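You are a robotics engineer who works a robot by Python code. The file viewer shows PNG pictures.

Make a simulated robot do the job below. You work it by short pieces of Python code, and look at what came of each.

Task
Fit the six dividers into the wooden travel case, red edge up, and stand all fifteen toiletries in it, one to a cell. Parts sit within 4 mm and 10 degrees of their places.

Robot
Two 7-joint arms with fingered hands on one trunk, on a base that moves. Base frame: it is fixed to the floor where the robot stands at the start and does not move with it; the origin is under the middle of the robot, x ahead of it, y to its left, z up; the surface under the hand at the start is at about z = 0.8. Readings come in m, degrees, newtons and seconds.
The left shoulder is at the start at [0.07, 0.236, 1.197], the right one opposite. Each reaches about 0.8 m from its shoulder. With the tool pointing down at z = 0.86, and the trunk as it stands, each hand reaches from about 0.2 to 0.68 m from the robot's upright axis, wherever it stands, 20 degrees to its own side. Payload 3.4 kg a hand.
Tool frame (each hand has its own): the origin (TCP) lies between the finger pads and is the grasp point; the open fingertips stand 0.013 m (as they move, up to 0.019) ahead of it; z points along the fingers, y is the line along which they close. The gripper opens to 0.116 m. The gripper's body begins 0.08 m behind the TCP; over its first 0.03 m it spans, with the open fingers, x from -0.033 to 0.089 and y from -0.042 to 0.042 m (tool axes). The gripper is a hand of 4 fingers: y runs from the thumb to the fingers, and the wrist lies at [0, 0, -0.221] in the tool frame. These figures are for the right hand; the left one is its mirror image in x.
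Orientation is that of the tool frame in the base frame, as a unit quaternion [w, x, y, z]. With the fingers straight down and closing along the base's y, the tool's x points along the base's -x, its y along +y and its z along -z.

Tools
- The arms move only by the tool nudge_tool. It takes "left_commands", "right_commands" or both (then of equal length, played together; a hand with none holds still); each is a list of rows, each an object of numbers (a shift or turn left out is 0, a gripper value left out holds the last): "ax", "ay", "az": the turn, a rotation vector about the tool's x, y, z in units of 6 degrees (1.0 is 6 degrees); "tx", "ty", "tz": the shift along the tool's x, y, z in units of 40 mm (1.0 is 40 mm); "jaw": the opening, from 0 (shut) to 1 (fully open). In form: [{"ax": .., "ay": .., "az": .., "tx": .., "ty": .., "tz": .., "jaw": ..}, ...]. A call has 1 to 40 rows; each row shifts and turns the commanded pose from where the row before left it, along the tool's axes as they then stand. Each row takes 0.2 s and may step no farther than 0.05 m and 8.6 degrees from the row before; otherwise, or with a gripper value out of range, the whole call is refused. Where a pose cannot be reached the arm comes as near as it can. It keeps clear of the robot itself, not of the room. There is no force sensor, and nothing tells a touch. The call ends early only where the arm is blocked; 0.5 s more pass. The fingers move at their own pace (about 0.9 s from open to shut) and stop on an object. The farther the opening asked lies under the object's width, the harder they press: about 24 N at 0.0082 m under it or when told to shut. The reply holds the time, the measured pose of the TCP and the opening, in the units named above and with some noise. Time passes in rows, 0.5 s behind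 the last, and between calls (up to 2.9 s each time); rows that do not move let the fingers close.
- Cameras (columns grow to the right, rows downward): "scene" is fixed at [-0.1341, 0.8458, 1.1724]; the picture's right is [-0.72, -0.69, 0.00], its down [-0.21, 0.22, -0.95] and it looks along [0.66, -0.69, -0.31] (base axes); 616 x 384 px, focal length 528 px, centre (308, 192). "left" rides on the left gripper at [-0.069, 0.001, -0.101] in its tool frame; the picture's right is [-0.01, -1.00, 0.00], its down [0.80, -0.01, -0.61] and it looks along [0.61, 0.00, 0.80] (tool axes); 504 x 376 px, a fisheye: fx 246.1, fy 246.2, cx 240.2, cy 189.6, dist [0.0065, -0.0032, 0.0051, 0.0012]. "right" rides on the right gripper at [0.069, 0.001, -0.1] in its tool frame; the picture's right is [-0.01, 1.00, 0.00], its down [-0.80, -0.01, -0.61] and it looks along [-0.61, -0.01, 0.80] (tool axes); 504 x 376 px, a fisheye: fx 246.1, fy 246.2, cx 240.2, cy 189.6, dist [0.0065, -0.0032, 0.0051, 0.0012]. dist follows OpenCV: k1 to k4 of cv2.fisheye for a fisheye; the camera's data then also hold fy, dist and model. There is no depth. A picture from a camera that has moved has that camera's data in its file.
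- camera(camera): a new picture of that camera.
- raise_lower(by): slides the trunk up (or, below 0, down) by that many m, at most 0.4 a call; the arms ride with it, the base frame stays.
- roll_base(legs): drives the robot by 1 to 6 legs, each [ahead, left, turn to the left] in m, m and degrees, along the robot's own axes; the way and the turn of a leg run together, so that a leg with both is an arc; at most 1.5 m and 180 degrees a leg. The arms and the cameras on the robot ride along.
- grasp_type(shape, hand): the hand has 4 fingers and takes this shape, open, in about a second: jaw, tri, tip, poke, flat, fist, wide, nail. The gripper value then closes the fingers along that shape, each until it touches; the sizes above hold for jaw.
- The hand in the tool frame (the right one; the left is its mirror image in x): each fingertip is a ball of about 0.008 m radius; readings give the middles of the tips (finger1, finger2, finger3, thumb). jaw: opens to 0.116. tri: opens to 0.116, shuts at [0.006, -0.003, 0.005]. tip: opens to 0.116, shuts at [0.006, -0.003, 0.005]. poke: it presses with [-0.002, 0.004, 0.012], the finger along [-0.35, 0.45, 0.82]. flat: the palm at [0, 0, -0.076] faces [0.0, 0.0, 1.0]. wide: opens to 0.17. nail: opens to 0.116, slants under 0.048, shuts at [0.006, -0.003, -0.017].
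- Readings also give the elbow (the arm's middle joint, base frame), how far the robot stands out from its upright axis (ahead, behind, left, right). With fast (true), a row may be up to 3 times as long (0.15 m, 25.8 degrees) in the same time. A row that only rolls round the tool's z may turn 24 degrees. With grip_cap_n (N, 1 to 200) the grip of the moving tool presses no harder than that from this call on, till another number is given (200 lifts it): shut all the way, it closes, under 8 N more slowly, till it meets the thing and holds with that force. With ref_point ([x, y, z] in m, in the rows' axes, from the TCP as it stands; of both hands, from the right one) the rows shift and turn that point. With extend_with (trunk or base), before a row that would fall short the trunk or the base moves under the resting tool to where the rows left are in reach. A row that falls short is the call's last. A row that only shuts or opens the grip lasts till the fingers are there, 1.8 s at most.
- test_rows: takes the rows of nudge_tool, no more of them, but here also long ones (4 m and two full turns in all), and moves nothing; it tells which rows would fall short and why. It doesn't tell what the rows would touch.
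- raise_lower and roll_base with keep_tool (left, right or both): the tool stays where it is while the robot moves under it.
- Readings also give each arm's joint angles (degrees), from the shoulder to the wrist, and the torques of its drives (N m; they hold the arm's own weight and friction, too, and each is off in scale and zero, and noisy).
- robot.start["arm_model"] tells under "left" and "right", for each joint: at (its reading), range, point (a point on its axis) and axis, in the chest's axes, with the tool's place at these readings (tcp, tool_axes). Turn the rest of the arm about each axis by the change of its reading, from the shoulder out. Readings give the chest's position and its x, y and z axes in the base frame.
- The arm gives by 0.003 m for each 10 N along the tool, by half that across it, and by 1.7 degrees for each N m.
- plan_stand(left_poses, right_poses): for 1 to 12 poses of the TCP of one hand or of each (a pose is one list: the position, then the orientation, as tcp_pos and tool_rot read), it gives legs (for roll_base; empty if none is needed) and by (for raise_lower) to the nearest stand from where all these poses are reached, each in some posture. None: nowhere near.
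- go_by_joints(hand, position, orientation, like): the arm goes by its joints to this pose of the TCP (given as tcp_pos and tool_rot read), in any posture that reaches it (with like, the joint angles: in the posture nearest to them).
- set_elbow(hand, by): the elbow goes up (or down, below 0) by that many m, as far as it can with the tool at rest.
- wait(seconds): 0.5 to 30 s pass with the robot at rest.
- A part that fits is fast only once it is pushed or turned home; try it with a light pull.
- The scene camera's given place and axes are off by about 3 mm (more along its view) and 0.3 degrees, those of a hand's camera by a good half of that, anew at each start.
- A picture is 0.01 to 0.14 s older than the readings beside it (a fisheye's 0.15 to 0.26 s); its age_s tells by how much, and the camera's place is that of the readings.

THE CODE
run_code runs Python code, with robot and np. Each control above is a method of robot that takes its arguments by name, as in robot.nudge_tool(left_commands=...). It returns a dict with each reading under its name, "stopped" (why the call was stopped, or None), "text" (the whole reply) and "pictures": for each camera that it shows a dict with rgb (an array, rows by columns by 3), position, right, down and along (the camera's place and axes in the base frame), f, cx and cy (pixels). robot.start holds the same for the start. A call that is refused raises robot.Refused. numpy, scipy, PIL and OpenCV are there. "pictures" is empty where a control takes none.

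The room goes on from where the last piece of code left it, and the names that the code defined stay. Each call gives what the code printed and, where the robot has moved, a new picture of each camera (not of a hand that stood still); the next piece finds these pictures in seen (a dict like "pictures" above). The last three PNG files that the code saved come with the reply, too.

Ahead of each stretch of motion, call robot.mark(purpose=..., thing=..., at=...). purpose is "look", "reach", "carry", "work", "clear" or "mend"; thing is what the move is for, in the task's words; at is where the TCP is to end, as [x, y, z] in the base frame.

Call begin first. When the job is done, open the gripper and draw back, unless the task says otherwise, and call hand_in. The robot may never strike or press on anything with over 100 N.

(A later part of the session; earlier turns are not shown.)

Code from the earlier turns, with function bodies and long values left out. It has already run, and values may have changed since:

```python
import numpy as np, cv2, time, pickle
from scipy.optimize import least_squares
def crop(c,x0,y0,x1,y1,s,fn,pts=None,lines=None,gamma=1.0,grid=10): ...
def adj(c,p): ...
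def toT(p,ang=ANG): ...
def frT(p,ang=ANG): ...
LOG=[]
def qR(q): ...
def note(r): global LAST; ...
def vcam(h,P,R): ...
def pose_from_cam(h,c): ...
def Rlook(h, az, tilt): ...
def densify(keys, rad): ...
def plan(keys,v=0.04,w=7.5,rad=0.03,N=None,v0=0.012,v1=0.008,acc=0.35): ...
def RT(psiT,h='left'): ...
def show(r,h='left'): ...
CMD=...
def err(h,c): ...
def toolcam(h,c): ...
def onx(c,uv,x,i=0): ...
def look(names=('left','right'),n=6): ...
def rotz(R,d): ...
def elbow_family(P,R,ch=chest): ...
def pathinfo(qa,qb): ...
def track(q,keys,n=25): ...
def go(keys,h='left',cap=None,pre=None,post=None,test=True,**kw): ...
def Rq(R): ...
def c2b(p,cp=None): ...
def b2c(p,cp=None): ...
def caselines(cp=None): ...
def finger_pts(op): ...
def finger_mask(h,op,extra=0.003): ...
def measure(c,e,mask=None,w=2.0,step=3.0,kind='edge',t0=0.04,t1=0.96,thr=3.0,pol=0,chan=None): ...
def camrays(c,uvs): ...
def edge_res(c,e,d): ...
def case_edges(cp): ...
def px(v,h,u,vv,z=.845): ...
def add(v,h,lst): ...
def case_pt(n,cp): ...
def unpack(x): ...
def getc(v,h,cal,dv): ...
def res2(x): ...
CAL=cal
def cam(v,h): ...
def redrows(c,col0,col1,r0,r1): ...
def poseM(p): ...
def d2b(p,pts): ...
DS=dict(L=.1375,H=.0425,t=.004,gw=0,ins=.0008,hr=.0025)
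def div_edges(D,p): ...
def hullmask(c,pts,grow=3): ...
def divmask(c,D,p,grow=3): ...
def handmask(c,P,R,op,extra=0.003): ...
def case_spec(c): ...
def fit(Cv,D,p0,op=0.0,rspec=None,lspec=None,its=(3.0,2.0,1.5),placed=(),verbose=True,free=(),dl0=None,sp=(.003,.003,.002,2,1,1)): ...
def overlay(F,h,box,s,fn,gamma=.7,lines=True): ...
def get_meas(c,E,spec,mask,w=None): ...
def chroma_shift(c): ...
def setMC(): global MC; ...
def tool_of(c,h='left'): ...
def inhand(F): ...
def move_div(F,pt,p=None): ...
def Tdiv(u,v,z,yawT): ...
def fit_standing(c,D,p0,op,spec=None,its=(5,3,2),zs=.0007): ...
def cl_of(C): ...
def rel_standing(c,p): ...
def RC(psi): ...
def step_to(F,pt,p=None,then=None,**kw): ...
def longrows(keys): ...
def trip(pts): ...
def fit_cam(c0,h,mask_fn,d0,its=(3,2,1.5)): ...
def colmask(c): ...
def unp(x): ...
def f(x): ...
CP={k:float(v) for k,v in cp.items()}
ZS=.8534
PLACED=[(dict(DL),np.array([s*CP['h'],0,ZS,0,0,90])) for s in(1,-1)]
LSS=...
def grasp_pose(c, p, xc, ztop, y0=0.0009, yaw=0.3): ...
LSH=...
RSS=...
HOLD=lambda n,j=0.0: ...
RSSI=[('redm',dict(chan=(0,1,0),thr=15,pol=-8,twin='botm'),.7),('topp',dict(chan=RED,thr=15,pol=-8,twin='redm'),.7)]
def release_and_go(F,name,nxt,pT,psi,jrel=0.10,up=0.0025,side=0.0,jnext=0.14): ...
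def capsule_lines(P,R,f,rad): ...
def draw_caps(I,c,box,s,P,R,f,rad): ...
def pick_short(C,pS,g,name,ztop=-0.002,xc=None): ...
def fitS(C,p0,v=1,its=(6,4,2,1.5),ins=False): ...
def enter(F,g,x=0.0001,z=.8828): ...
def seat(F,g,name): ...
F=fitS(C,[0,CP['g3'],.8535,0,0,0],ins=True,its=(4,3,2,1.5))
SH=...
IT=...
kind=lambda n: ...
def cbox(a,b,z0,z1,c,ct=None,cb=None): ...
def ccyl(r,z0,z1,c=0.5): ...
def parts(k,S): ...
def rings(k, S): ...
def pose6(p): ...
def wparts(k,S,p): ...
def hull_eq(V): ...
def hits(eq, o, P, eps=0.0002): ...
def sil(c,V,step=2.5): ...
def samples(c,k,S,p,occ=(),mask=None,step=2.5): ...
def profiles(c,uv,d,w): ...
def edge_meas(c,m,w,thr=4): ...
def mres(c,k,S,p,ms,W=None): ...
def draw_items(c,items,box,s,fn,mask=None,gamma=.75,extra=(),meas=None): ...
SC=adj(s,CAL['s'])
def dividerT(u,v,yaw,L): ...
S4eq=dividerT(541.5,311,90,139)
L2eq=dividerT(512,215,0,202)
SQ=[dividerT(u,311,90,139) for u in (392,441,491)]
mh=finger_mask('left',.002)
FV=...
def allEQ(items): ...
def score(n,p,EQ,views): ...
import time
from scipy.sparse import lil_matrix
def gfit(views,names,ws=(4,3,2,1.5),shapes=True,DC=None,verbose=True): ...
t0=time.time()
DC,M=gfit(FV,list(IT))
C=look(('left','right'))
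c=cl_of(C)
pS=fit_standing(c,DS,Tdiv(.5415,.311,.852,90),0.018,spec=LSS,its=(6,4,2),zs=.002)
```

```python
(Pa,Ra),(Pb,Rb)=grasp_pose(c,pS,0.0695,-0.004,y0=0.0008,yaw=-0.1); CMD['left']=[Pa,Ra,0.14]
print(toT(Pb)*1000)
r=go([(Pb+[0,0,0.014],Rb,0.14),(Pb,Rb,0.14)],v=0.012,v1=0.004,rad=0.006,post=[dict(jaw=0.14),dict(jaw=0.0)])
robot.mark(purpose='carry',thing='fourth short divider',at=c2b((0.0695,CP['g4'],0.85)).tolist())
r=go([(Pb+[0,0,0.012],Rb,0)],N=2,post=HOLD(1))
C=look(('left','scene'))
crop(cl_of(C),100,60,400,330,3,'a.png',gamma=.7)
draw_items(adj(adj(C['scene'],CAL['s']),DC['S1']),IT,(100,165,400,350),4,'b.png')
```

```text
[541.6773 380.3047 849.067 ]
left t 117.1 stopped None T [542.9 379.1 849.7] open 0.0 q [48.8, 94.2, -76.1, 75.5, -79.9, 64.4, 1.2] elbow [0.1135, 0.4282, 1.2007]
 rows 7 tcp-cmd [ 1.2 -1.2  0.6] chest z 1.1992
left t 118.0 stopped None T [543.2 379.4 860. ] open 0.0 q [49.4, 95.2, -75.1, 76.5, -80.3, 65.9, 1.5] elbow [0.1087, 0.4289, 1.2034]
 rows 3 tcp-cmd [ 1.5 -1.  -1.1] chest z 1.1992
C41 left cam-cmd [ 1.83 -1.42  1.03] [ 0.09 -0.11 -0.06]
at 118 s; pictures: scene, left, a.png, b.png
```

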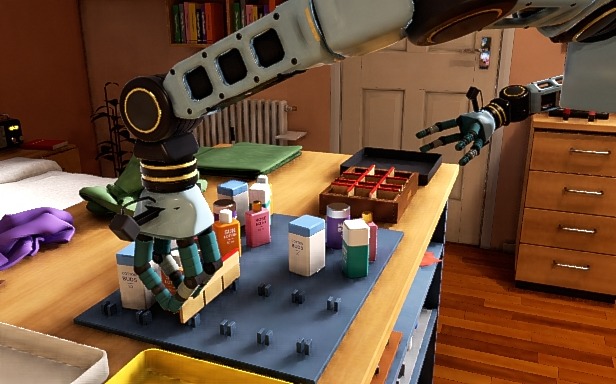

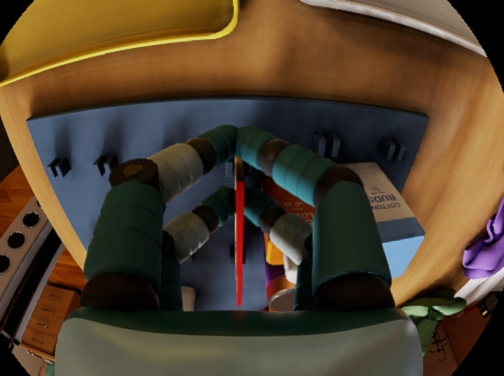

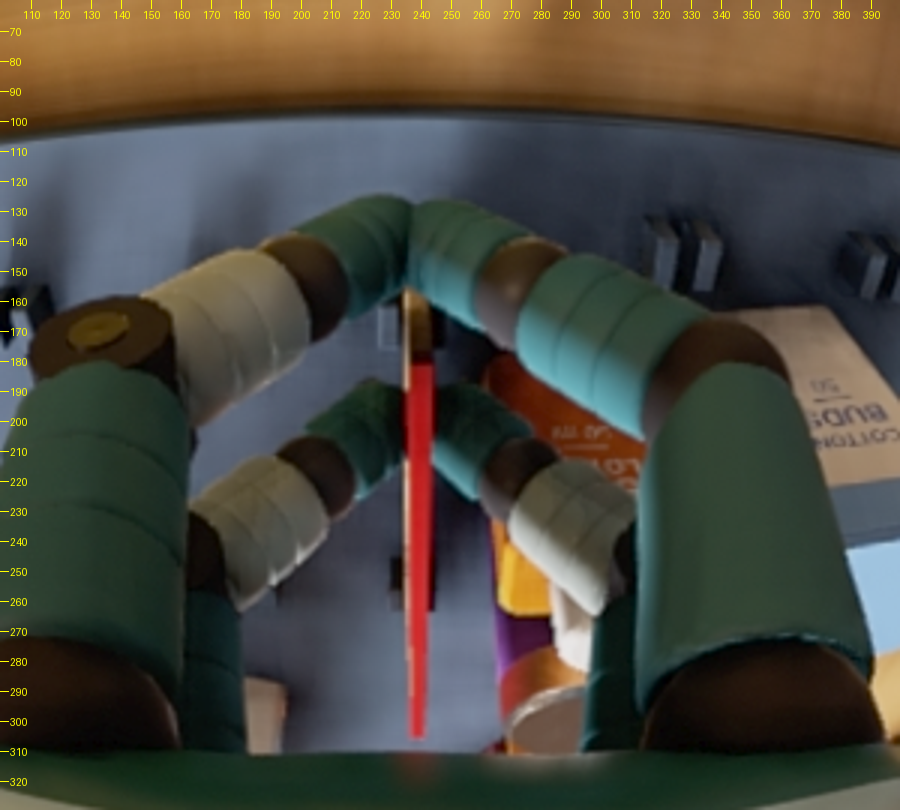

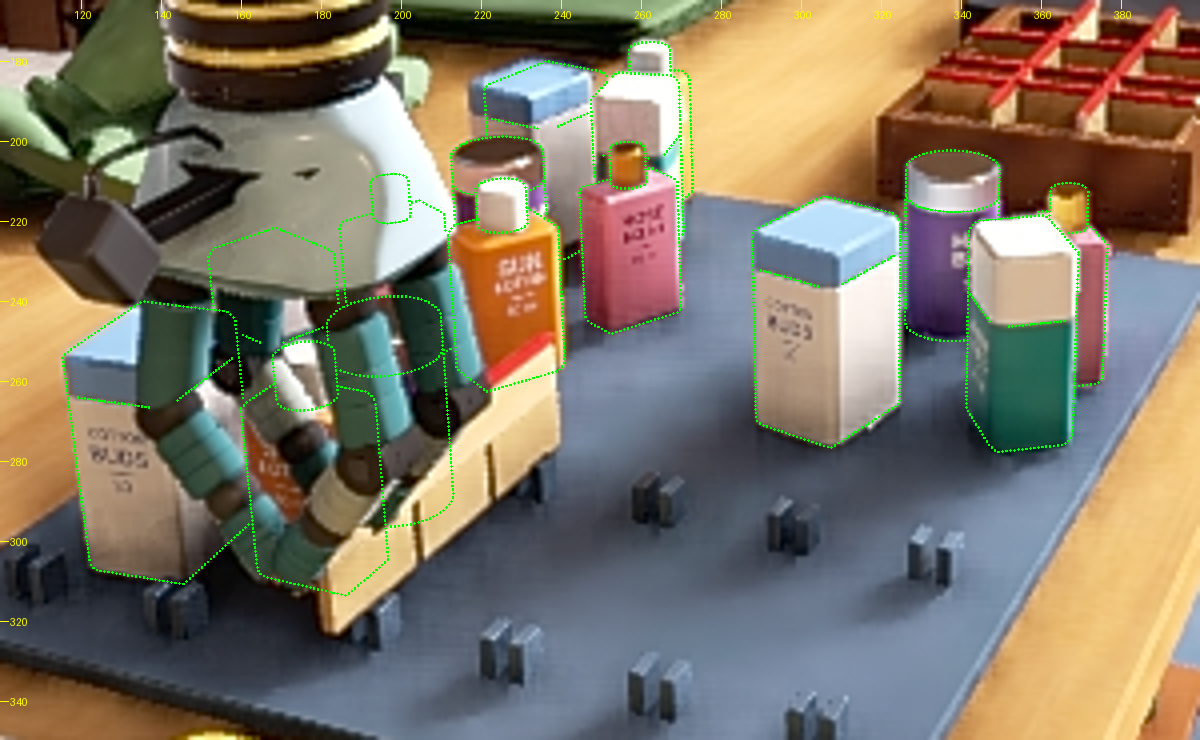

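```python
c=cl_of(C); cs=adj(adj(C['scene'],CAL['s']),DC['S1'])
print(RSS, LSH, list(div_edges(DS,pS)))
p=pS.copy(); p[2]+=.012
crop(cs,170,235,250,335,8,'a.png',lines=[e for k,e in div_edges(DS,p).items()])
crop(c,200,140,280,320,5,'b.png',lines=[e for k,e in div_edges(DS,p).items()])
```

```text
[('botm', {'thr': 10, 'pol': -8, 'twin': 'topm'}, 1), ('vMp', {'thr': 8, 't0': 0.15, 't1': 0.85, 'pol': -8, 'twin': 'vPp'}, 1), ('vPm', {'thr': 8, 't0': 0.15, 't1': 0.85, 'pol': -8, 'twin': 'vMm'}, 1), ('redm', {'chan': (0, 1, 0), 'thr': 15, 'pol': -8, 'twin': 'botm'}, 0.7), ('topp', {'chan': (1, -1.3, 0.3), 'thr': 15, 'pol': -8, 'twin': 'redm'}, 0.7)] [('topp', {'chan': (1, -1.3, 0.3), 'pol': -8, 'thr': 8}, 1), ('topm', {'chan': (1, -1.3, 0.3), 'pol': -8, 'thr': 8}, 1), ('eP', {'chan': (1, -1.3, 0.3), 'pol': -8, 'thr': 8, 't0': 0.3, 't1': 0.7, 'step': 1.5}, 1.5), ('eM', {'chan': (1, -1.3, 0.3), 'pol': -8, 'thr': 8, 't0': 0.3, 't1': 0.7, 'step': 1.5}, 1.5), ('bP', {'thr': 6, 'pol': -8, 'twin': 'eP', 't0': 0.3, 't1': 0.7, 'step': 1.5}, 1.5), ('vPp', {'thr': 6, 'pol': -8, 't0': 0.08, 't1': 0.6, 'step': 2}, 1.5), ('vPm', {'thr': 6, 'pol': -8, 't0': 0.08, 't1': 0.6, 'step': 2}, 1.5)] ['topp', 'botp', 'redp', 'vPp', 'vMp', 'topm', 'botm', 'redm', 'vPm', 'vMm', 'eP', 'bP', 'eM', 'bM', 'k1p', 'k1m', 'k2p', 'k2m']
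at 118 s; pictures: a.png, b.png
```

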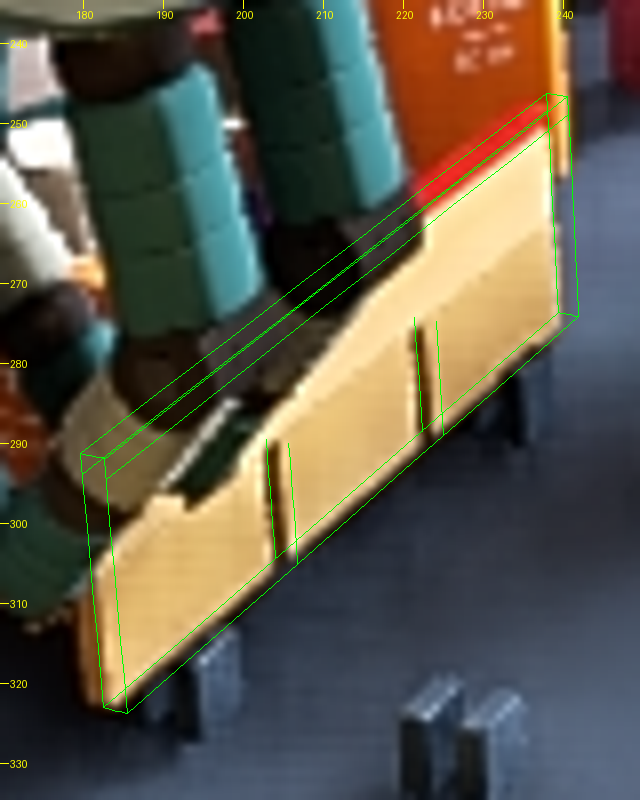

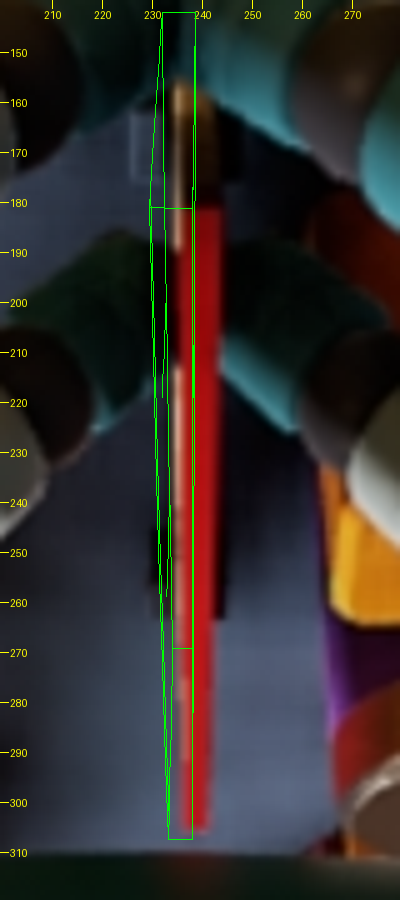

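```python
Pt=c2b((0.0695+0.001,CP['g4']-0.002,0.903))
r=go([(Pb+[0,0,0.11],Rb,0),(frT((0.53,0.08,0.96)),RT(40),0),(Pt+[0,0,0.045],RC(0.3),0),(Pt,RC(0.3),0)],rad=[0.035,0.08,0.025],post=HOLD(2))
C=look(('left','right'))
P,R=tool_of(cl_of(C)); q=b2c(P+R@np.array([0.0695,0,-0.003])); print(q)
crop(adj(C['right'],CAL['r']),120,0,380,170,4,'a.png',lines=[e for k,e in div_edges(DS,np.r_[q,0,0,0]).items()])
crop(cl_of(C),100,60,400,330,3,'b.png',gamma=.7,lines=[e for k,e in div_edges(DS,np.r_[q,0,0,0]).items()])
```

```text
left t 124.0 stopped None T [ 540.4 -239.7  900. ] open 0.0 q [72.5, 12.5, -74.4, 63.1, -110.5, 92.4, -19.1] elbow [0.3631, 0.1878, 1.1241]
 rows 25 tcp-cmd [ 3.6 -0.1 -3. ] chest z 1.1962
C42 left cam-cmd [ 2.68 -0.44 -1.79] [0.21 0.34 0.1 ]
C42 right cam-cmd [ 0.49 -1.19 -0.57] [ 0.23 -0.33  0.15]
[ 0.0037 -0.0567  0.9046]
at 124 s; pictures: scene, left, a.png, b.png
```

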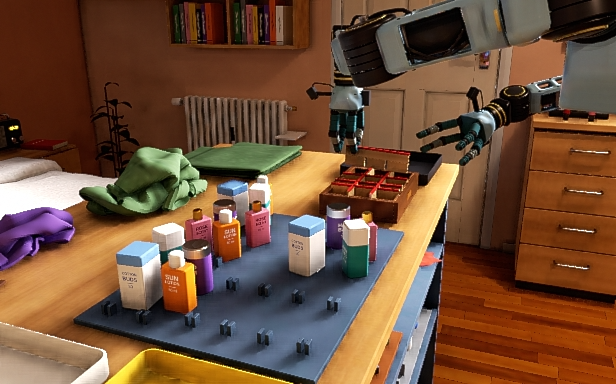

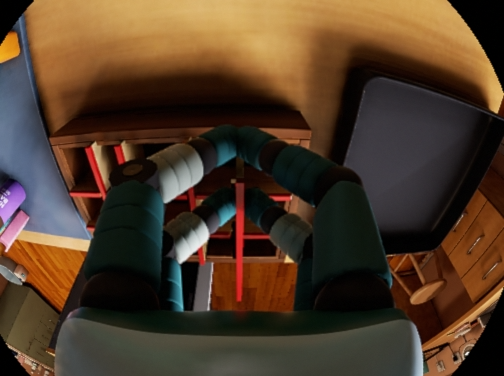

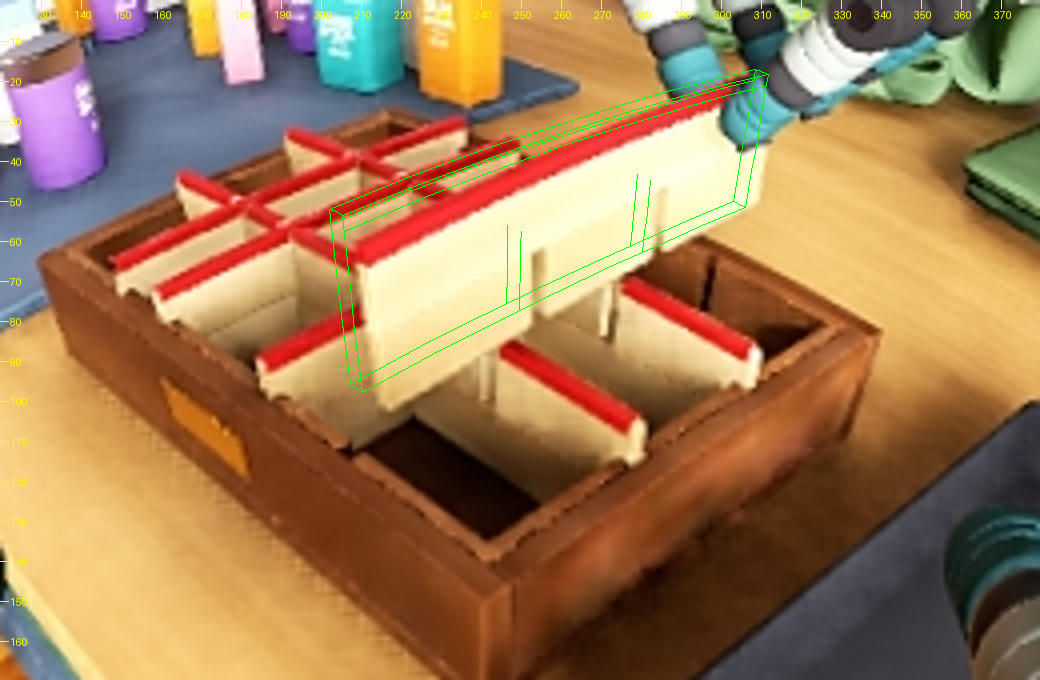

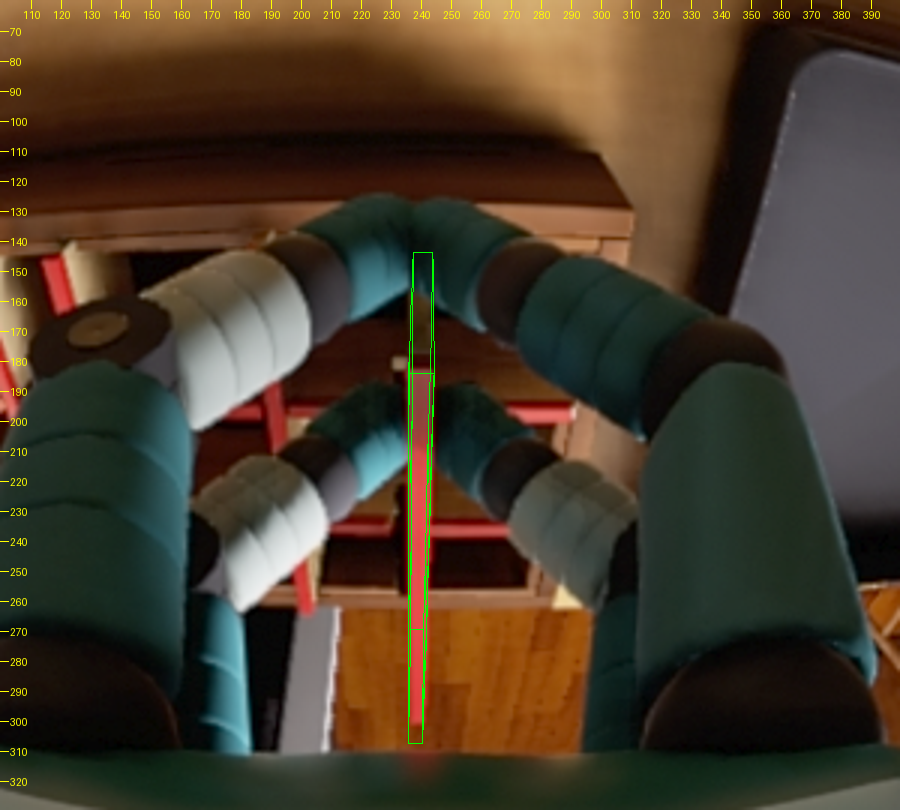

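```python
LS4=[x for x in LSH if x[0] in ('topp','topm','eP','eM')]
def fit4(C,p0,its=(6,4,2,1.5),ins=False):
    F=fit(C,DS,np.array(p0,float),rspec=RSSI if ins else RSS,lspec=LS4,its=its,verbose=2,placed=PLACED,sp=(.003,.003,.003,.3 if ins else 3,3,1)); print(inhand(F)); print([l['left_joint torques'] for l in LOG[-2:]]); return F
F=fit4(C,[0.005,-0.058,0.900,0,-3.5,0],its=(8,5,3,1.5))
overlay(F,'r',(150,0,380,170),4,'r.png')
overlay(F,'l',(100,60,400,330),3,'l.png')
```

```text
dl [ 1.72 -0.78  0.43] [ 0.08 -0.02 -0.03] dr [-0.7   0.02 -1.23] [-0.11  0.    0.07] {}
div mm [  6.06 -58.45 901.01] deg [ 0.96 -3.15  0.27] sd [0.22 0.25 0.23] [0.41 0.17 0.13]
l:cF(7)-0.1 l:cN(15)0.2 l:aN(17)0.1 l:tN4p(2)-0.0 l:cL(9)0.2 l:aL(17)0.0 r:cF(7)-0.1 r:aF(13)0.2 r:tF4p(2)0.5 r:tF4m(2)-0.2 r:cN(9)-0.0 r:cL(11)-0.1 r:aL(19)-0.1 r:cR(8)-0.1 l:topp(35)-0.2 l:topm(35)0.3 l:eP(2)0.0 l:eM(2)-0.2 r:botm(31)0.0 r:vMp(9)-0.0 r:vPm(3)0.0 r:redm(22)0.2 r:topp(23)-0.1
  bottom end +1 [ 77.46 -57.4  862.08]
  bottom end -1 [-60.63 -58.04 854.48]
(array([67.63, -0.1 , -0.42]), array([-57.19,  -0.13,  -3.41]))
[[7.07, 10.19, 3.76, -0.88, -0.04, 0.07, -0.04], [21.16, -2.04, 3.52, 1.95, 0.01, 0.02, -0.07]]
at 124 s; pictures: r.png, l.png
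```

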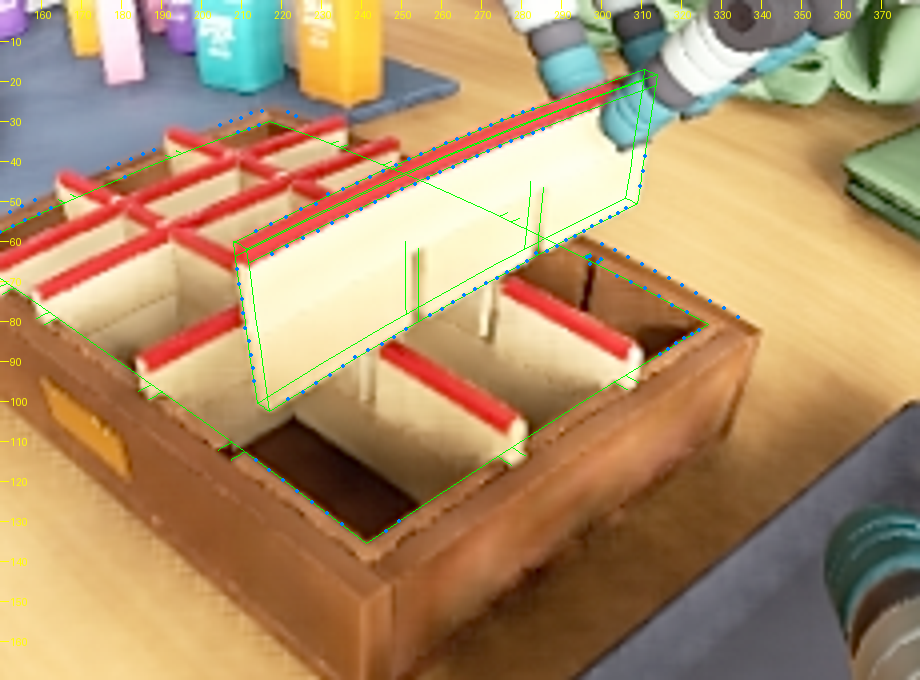

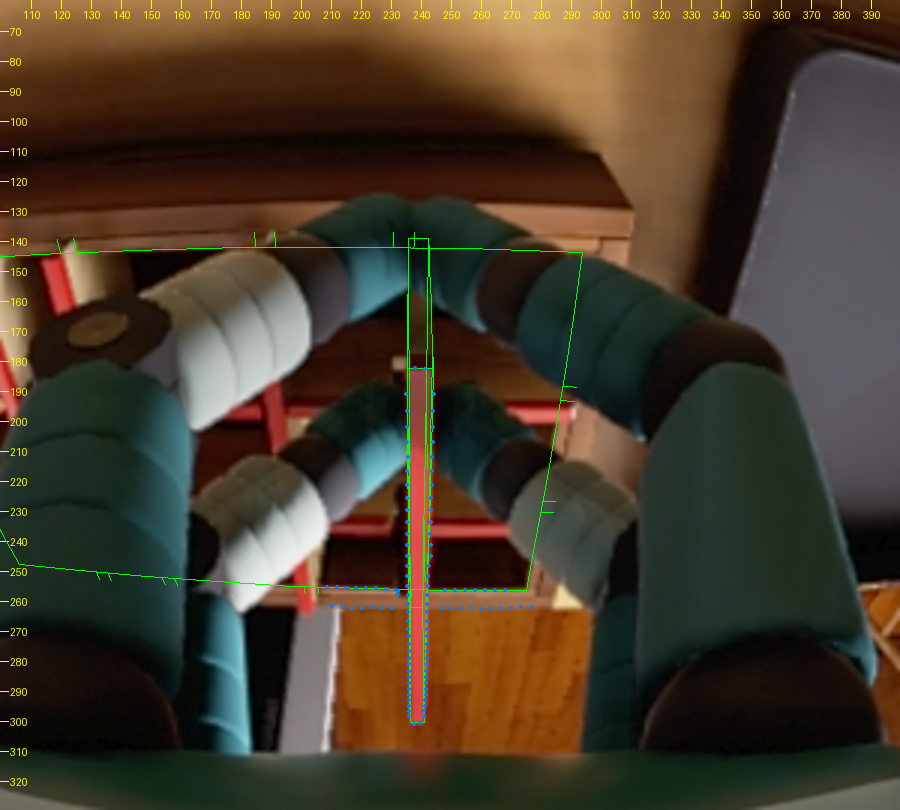

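```python
r=step_to(F,[0.0003,CP['g4']-0.0003,.899,0.3,0.6,0],v=0.006,v0=0.004,v1=0.003,post=HOLD(2))
C=look(('left','right'))
F=fit4(C,[0.0,CP['g4'],0.899,0.3,0,0])
overlay(F,'r',(150,0,380,170),4,'r.png')
overlay(F,'l',(100,60,400,330),3,'l.png')
```

```text
left t 125.1 stopped None T [ 533.4 -238.2  895. ] open 0.0 q [71.6, 12.7, -73.4, 61.9, -108.1, 92.8, -21.1] elbow [0.365, 0.1892, 1.1188]
 rows 5 tcp-cmd [-0.5 -0.5  1.2] chest z 1.1962
C43 left cam-cmd [ 0.06 -0.52  1.58] [-0.12 -0.36 -0.35]
C43 right cam-cmd [ 0.45 -1.29 -0.57] [ 0.23 -0.33  0.15]
dl [1.16 0.84 0.54] [ 0.07 -0.02 -0.13] dr [-0.72 -0.15 -1.72] [-0.17 -0.    0.06] {}
div mm [ -0.56 -55.39 900.03] deg [ 0.45  0.06 -0.24] sd [0.2  0.3  0.21] [0.48 0.19 0.14]
l:cF(16)-0.1 l:cN(12)0.1 l:aN(15)0.2 l:cL(11)0.1 l:aL(20)0.2 l:aR(2)0.1 r:cF(7)0.1 r:aF(13)0.3 r:tF4p(2)1.1 r:tF4m(2)0.1 r:cN(9)-0.1 r:cL(10)-0.2 r:aL(19)-0.2 r:cR(8)-0.2 l:topp(35)-0.3 l:topm(35)0.3 l:eP(2)0.0 l:eM(2)-0.3 r:botm(31)0.0 r:vMp(9)-0.1 r:vPm(3)-0.1 r:redm(23)0.1 r:topp(22)0.3
  bottom end +1 [ 68.55 -55.34 857.16]
  bottom end -1 [-69.75 -54.77 857.3 ]
(array([67.63, -0.13, -0.31]), array([-57.19,  -0.11,  -3.53]))
[[21.16, -2.04, 3.52, 1.95, 0.01, 0.02, -0.07], [19.68, -1.28, 3.44, 1.86, 0.11, 0.06, -0.06]]
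at 125 s; pictures: scene, left, r.png, l.png
```

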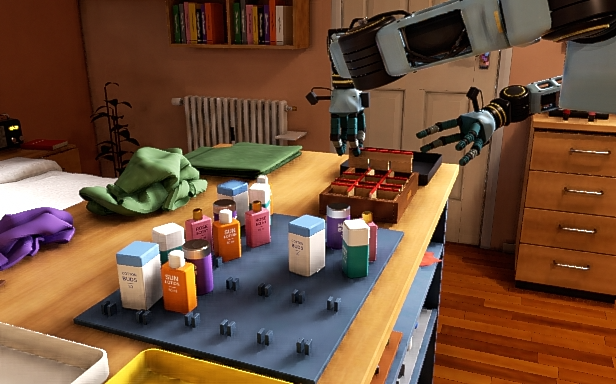

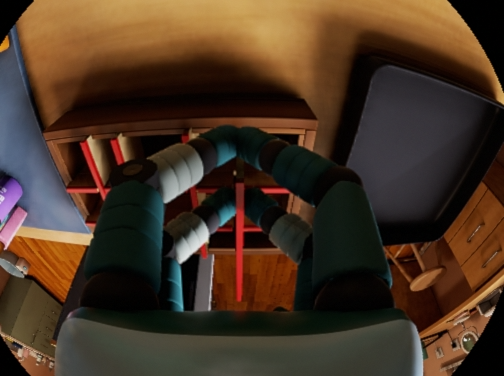

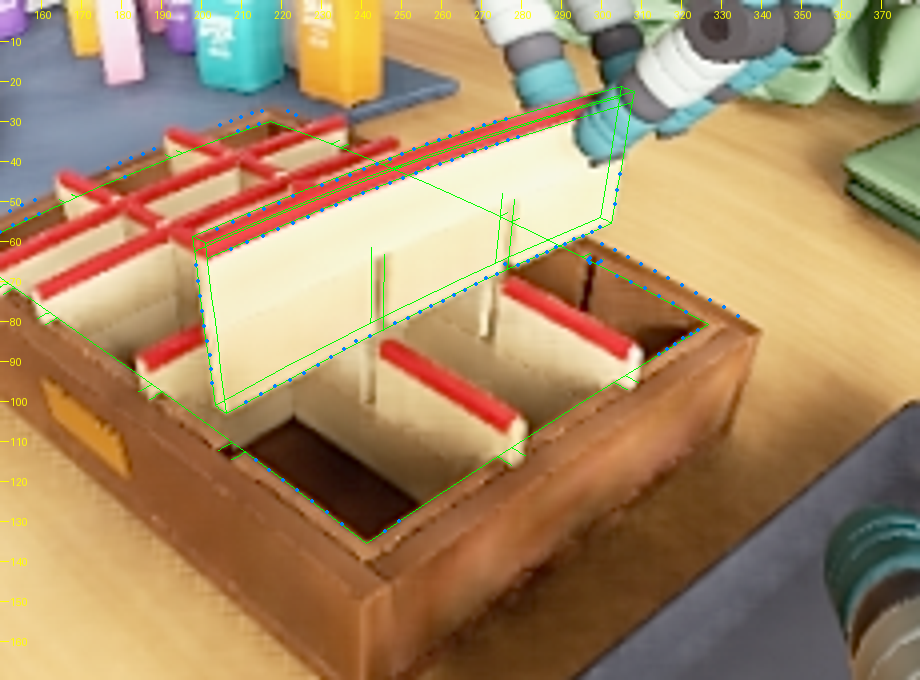

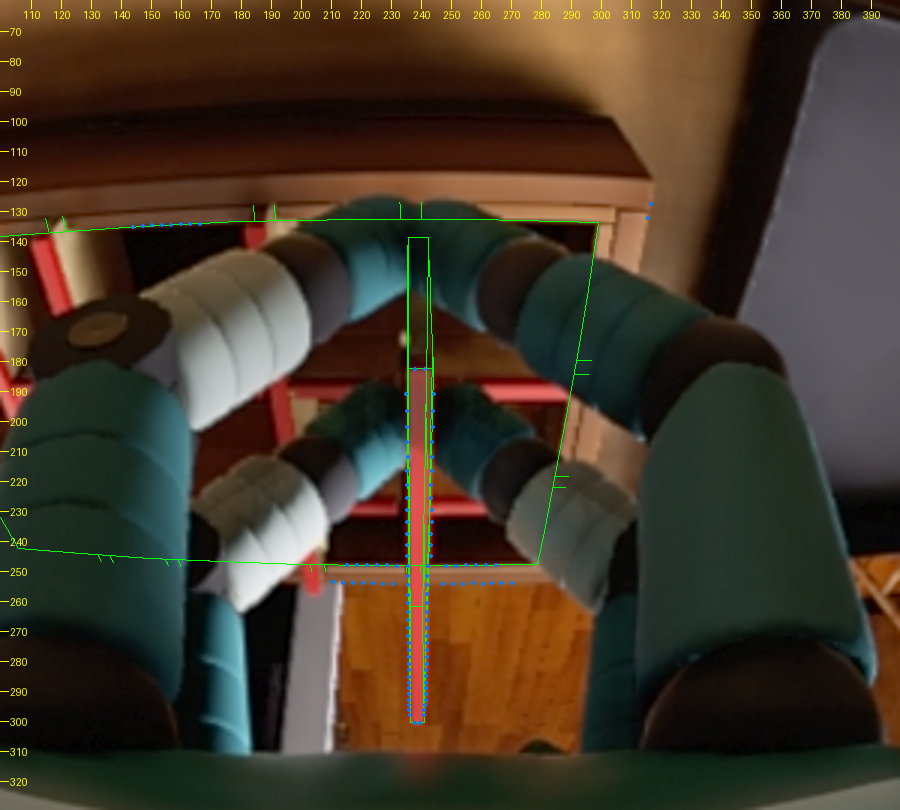

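```python
r=step_to(F,[0.0001,CP['g4']-0.0003,.899,0.3,0.1,-0.05],then=-0.0098,v=0.006,v0=0.003,v1=0.003,rad=0.0015,post=HOLD(2))
C=look(('left','right'))
F=fit4(C,[0.0,CP['g4'],0.8895,0.3,0,0])
overlay(F,'r',(150,0,380,170),4,'r.png')
overlay(F,'l',(100,60,400,330),3,'l.png')
```

```text
left t 126.4 stopped None T [ 533.  -235.4  884.9] open 0.0 q [70.4, 13.3, -73.7, 62.2, -108.6, 91.3, -20.9] elbow [0.3608, 0.1896, 1.1125]
 rows 5 tcp-cmd [-0.8  2.3  0.3] chest z 1.1962
C44 left cam-cmd [-0.84  2.24 -0.02] [-0.41  0.05  0.36]
C44 right cam-cmd [ 0.49 -1.19 -0.57] [ 0.23 -0.33  0.15]
dl [ 1.71 -0.37 -0.43] [-0.   -0.   -0.03] dr [-0.78 -0.19 -1.36] [-0.18  0.01  0.13] {}
div mm [ -0.47 -53.83 889.06] deg [-0.1   0.39  0.23] sd [0.19 0.33 0.21] [0.49 0.19 0.14]
l:cF(8)-0.1 l:cN(15)0.3 l:aN(17)0.2 l:cL(12)0.2 l:aL(21)-0.1 l:aR(1)0.3 r:cF(5)-0.2 r:aF(12)0.1 r:cN(9)-0.0 r:cL(12)-0.1 r:aL(19)-0.1 r:cR(8)-0.1 l:topp(35)-0.3 l:topm(35)0.2 l:eP(2)0.0 l:eM(2)-0.3 r:botm(27)0.0 r:vMp(9)-0.0 r:vPm(3)0.0 r:redm(22)0.2 r:topp(20)-0.1
  bottom end +1 [ 68.39 -53.63 845.79]
  bottom end -1 [-69.91 -54.17 846.74]
(array([67.94, -0.05,  0.01]), array([-57.2 ,  -0.21,  -3.3 ]))
[[19.68, -1.28, 3.44, 1.86, 0.11, 0.06, -0.06], [19.71, -0.89, 3.28, 2.45, -0.01, -0.06, -0.04]]
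at 126 s; pictures: scene, left, r.png, l.png
```

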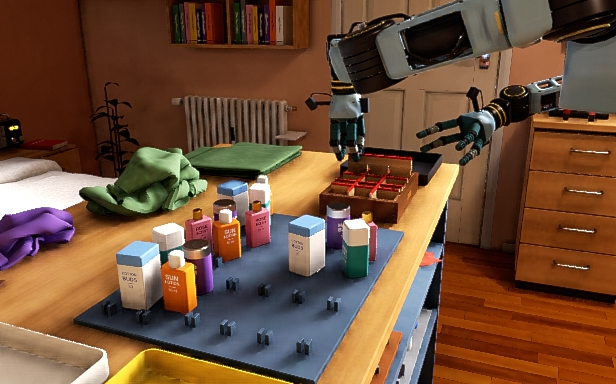

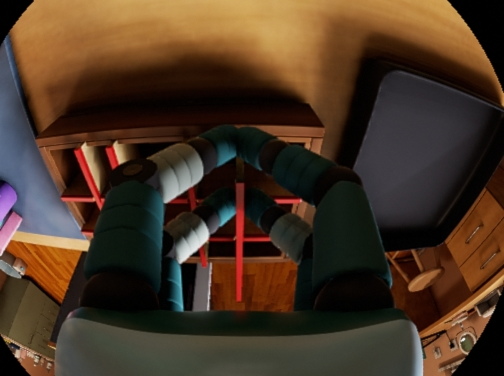

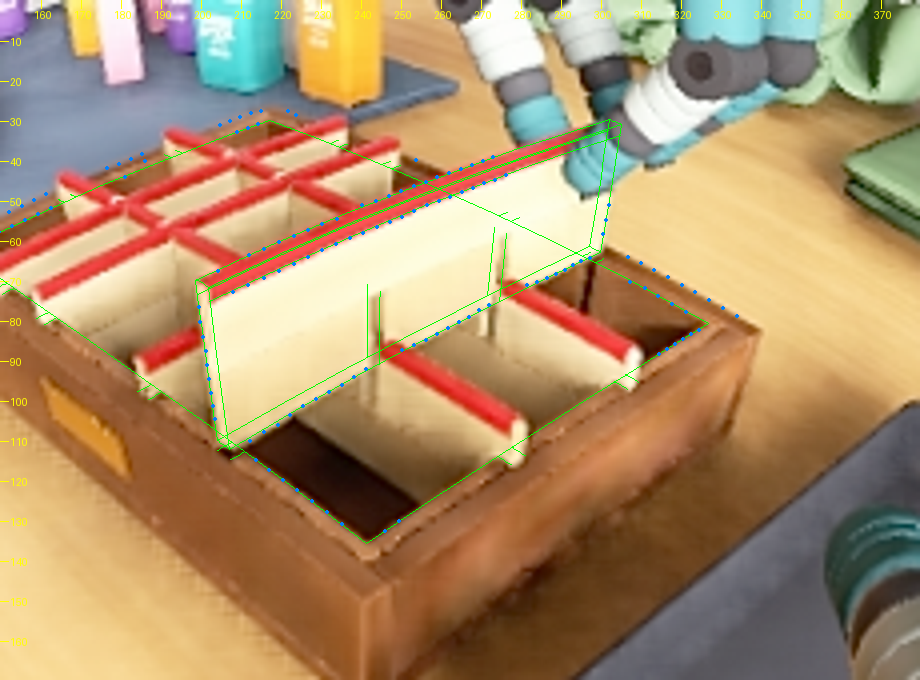

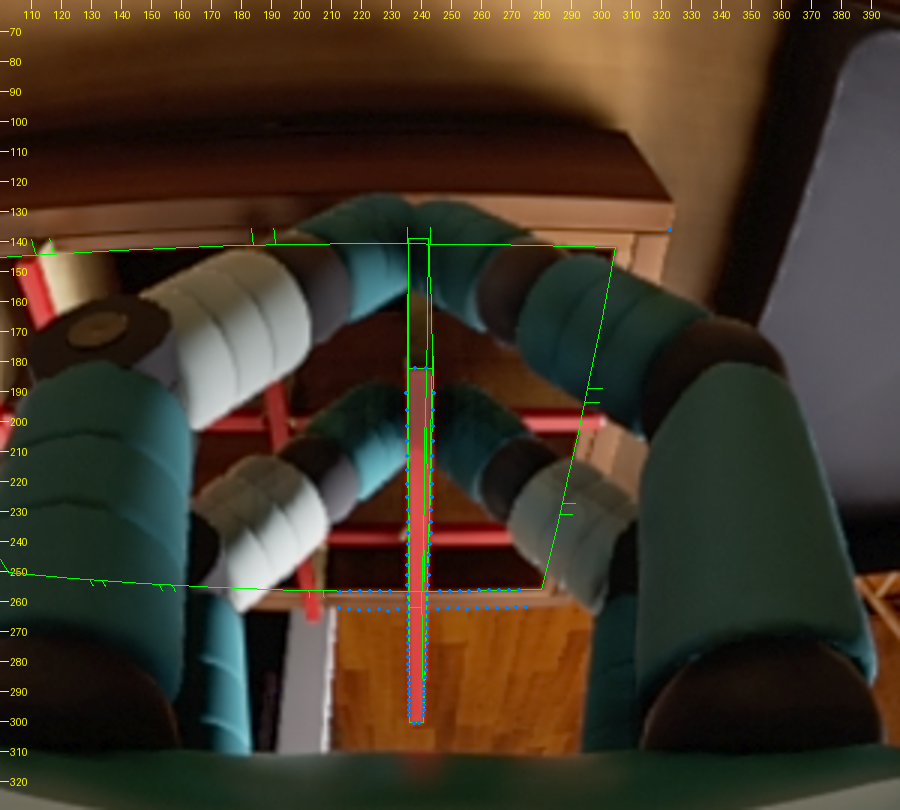

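```python
r=enter(F,CP['g4']-0.0001,x=0.0000)
C=look(('left','right'))
F=fit4(C,[0.0,CP['g4'],0.883,0,0,0])
overlay(F,'r',(150,0,380,170),4,'r.png')
```

```text
left t 128.1 stopped None T [ 533.8 -234.8  878. ] open 0.0 q [70.1, 13.1, -74.2, 61.9, -109.0, 90.7, -21.2] elbow [0.3607, 0.188, 1.1101]
 rows 7 tcp-cmd [-0.2  2.7 -0.9] chest z 1.1963
C45 left cam-cmd [-0.93  2.09  0.54] [ 0.21  0.13 -0.13]
C45 right cam-cmd [ 0.73 -1.08 -0.58] [ 0.22 -0.33  0.16]
dl [ 1.63 -1.47  0.62] [ 0.08  0.01 -0.05] dr [-0.53 -0.12 -0.86] [-0.11  0.01  0.08] {}
div mm [  0.51 -53.34 883.91] deg [ 0.3   2.12 -0.  ] sd [0.2  0.42 0.22] [0.52 0.18 0.14]
l:cF(9)0.0 l:cN(16)0.2 l:aN(18)-0.0 l:cL(11)0.2 l:aL(20)-0.0 r:cF(7)-0.1 r:aF(14)0.1 r:cN(8)0.0 r:cL(12)-0.1 r:aL(19)-0.1 r:cR(8)-0.0 l:topp(37)-0.3 l:topm(37)0.3 l:eP(2)0.0 l:eM(2)-0.1 r:botm(21)0.0 r:vMp(9)-0.0 r:vPm(3)-0.1 r:redm(22)0.1 r:topp(22)-0.1
  bottom end +1 [ 68.03 -53.12 838.58]
  bottom end -1 [-70.17 -53.11 843.7 ]
(array([67.5 , -0.12, -2.06]), array([-57.28,  -0.1 ,  -1.23]))
[[19.71, -0.89, 3.28, 2.45, -0.01, -0.06, -0.04], [19.08, -1.86, 3.2, 2.74, 0.64, 0.34, 0.02]]
at 128 s; pictures: scene, left, r.png
```

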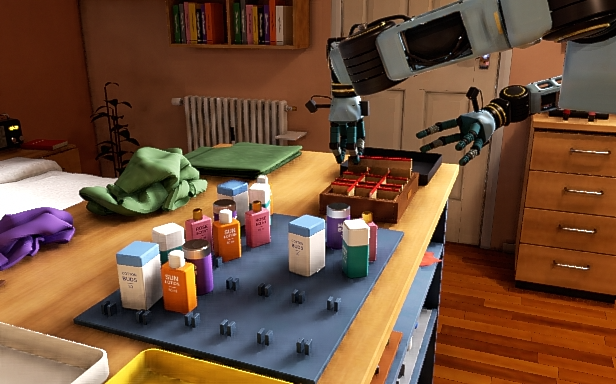

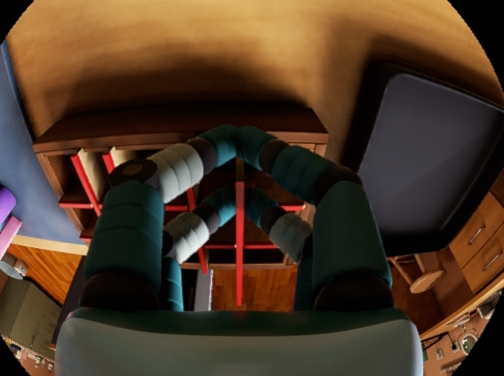

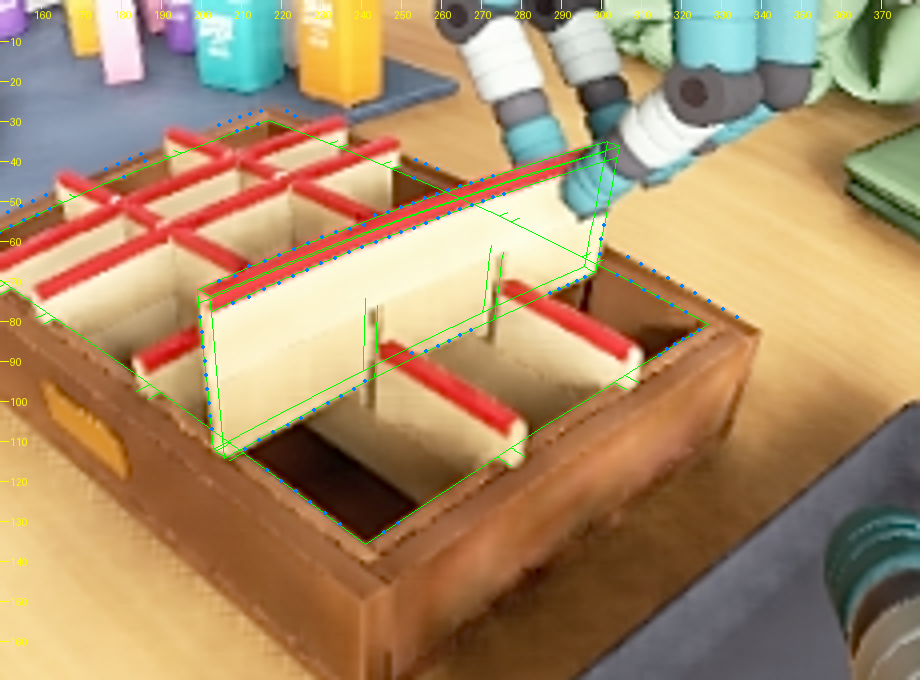

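```python
p=F['p'].copy()
p1=p+np.array([0.0011,-0.0002,0.0003,0,0,0])
(Pa,Ra),(Pb,Rb)=move_div(F,p1); _,(Pc,Rc)=move_div(F,np.array([0.0001,CP['g4']+0.0002,.8815,0.1,0,0]))
CMD['left']=[Pb,Rb,0.0]
pre=plan([(Pa,Ra,0),(Pb,Rb,0)],N=1)+HOLD(1)
r=go([(Pc,Rc,0)],N=3,pre=pre,post=HOLD(2),v0=.04,v1=.04)
C=look(('left','right'))
F=fit4(C,[0.0,CP['g4'],0.882,0,0.5,0])
overlay(F,'r',(150,0,380,170),4,'r.png')
```

```text
left t 129.6 stopped None T [ 531.3 -236.9  878.7] open 0.0 q [69.9, 13.9, -74.9, 64.6, -110.4, 90.0, -19.4] elbow [0.3594, 0.1943, 1.1082]
 rows 7 tcp-cmd [-2.4  0.3  0.7] chest z 1.1962
C46 left cam-cmd [-1.28  0.23 -0.28] [-0.05  0.22 -0.15]
C46 right cam-cmd [ 0.49 -1.19 -0.57] [ 0.23 -0.33  0.15]
dl [ 0.88  0.16 -1.03] [ 0.01  0.01 -0.05] dr [-0.45 -0.1  -0.91] [-0.1   0.02  0.05] {}
div mm [ -1.1  -54.09 880.17] deg [ 0.24 -2.02 -0.02] sd [0.2  0.39 0.21] [0.49 0.17 0.14]
l:cF(8)-0.0 l:cN(16)0.1 l:aN(20)0.0 l:cL(11)0.1 l:aL(21)-0.0 r:cF(8)-0.0 r:aF(16)0.1 r:cN(7)0.0 r:cL(13)-0.1 r:aL(19)-0.0 r:cR(8)-0.0 l:topp(35)-0.3 l:topm(35)0.3 l:eP(2)0.0 l:eM(2)-0.1 r:botm(21)-0.0 r:vMp(8)0.0 r:vPm(3)-0.0 r:redm(23)0.2 r:topp(23)-0.1
  bottom end +1 [ 69.51 -53.94 839.83]
  bottom end -1 [-68.7  -53.88 834.95]
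(array([67.92, -0.14,  0.17]), array([-57.19,  -0.05,  -3.47]))
[[19.08, -1.86, 3.2, 2.74, 0.64, 0.34, 0.02], [19.61, -0.77, 3.41, 2.3, -0.07, 0.0, 0.0]]
at 130 s; pictures: scene, r.png
```

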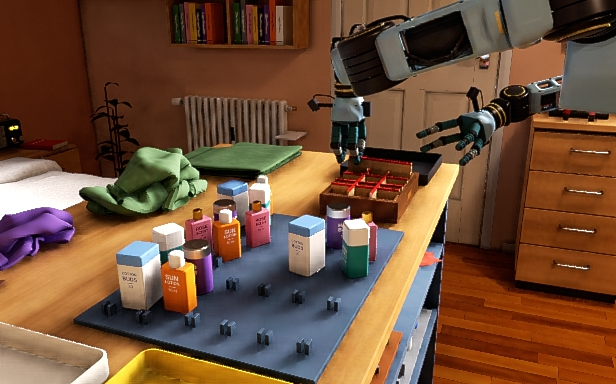

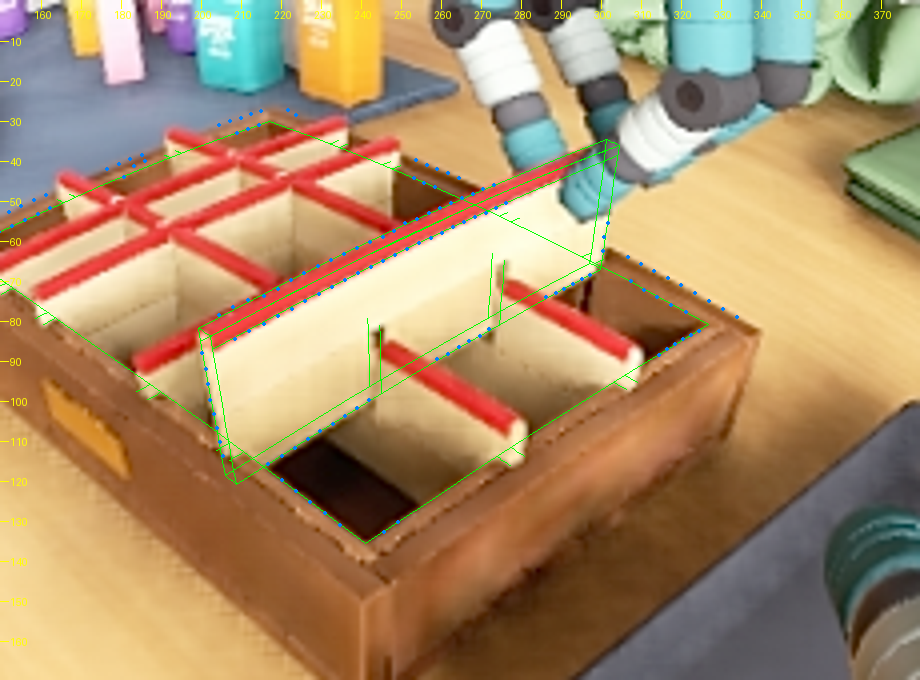

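```python
(Pa,Ra),(Pb,Rb)=move_div(F,np.array([0.0003,CP['g4'],F['p'][2]-.005,0.2,-0.3,0])); CMD['left']=[Pa,Ra,0.0]
dz=ZS-0.0015-(F['p'][2]-.005)
robot.mark(purpose='work',thing='fourth short divider',at=(Pb+[0,0,dz]).tolist())
r=go([(Pb,Rb,0),(Pb+[0,0,dz],Rb,0)],v=0.006,v0=0.004,v1=0.003,post=HOLD(1),rad=0.003)
C=look(('left','right'))
F=fit4(C,[0.0,CP['g4'],0.8535,0,0,0],its=(4,3,2,1.5),ins=True)
overlay(F,'r',(150,0,380,170),4,'r.png',lines=False)
overlay(F,'l',(100,60,400,330),3,'l.png',lines=False)
```

```text
left t 131.2 stopped None T [ 534.1 -234.6  849.5] open 0.0 q [68.1, 11.7, -75.7, 58.5, -110.3, 87.1, -22.7] elbow [0.3598, 0.1826, 1.0999]
 rows 7 tcp-cmd [-0.2  2.9  1.2] chest z 1.1958
C47 left cam-cmd [0.33 0.18 2.46] [ 0.27 -0.16 -0.12]
C47 right cam-cmd [-0.9  -1.23 -1.24] [ 0.24 -0.37  0.17]
dl [0.74 0.13 0.13] [ 0.1  -0.04 -0.02] dr [ 0.51 -1.13 -0.59] [-0.07  0.03  0.05] {}
div mm [  0.23 -54.09 854.38] deg [-0.01  0.28 -0.12] sd [0.74 0.58 0.64] [0.3  0.27 0.15]
l:cF(17)-0.1 l:cN(17)0.1 l:aN(20)0.0 l:cL(12)0.0 l:aL(22)0.1 l:cR(1)0.5 r:cF(5)-0.3 r:aF(13)0.1 r:cN(3)0.0 r:cL(13)-0.0 r:aL(19)-0.0 r:cR(8)-0.0 l:topp(36)-0.5 l:topm(36)0.3 l:eP(2)0.0 l:eM(2)-0.1 r:redm(22)0.1 r:topp(21)0.1
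  bottom end +1 [ 69.17 -54.24 811.24]
  bottom end -1 [-69.13 -53.94 811.92]
(array([68.32, -0.17, -0.29]), array([-57.24,  -0.02,  -2.62]))
[[19.61, -0.77, 3.41, 2.3, -0.07, 0.0, 0.0], [20.29, -1.08, 2.93, 1.39, -0.53, -0.38, -0.05]]
at 131 s; pictures: scene, left, r.png, l.png
```

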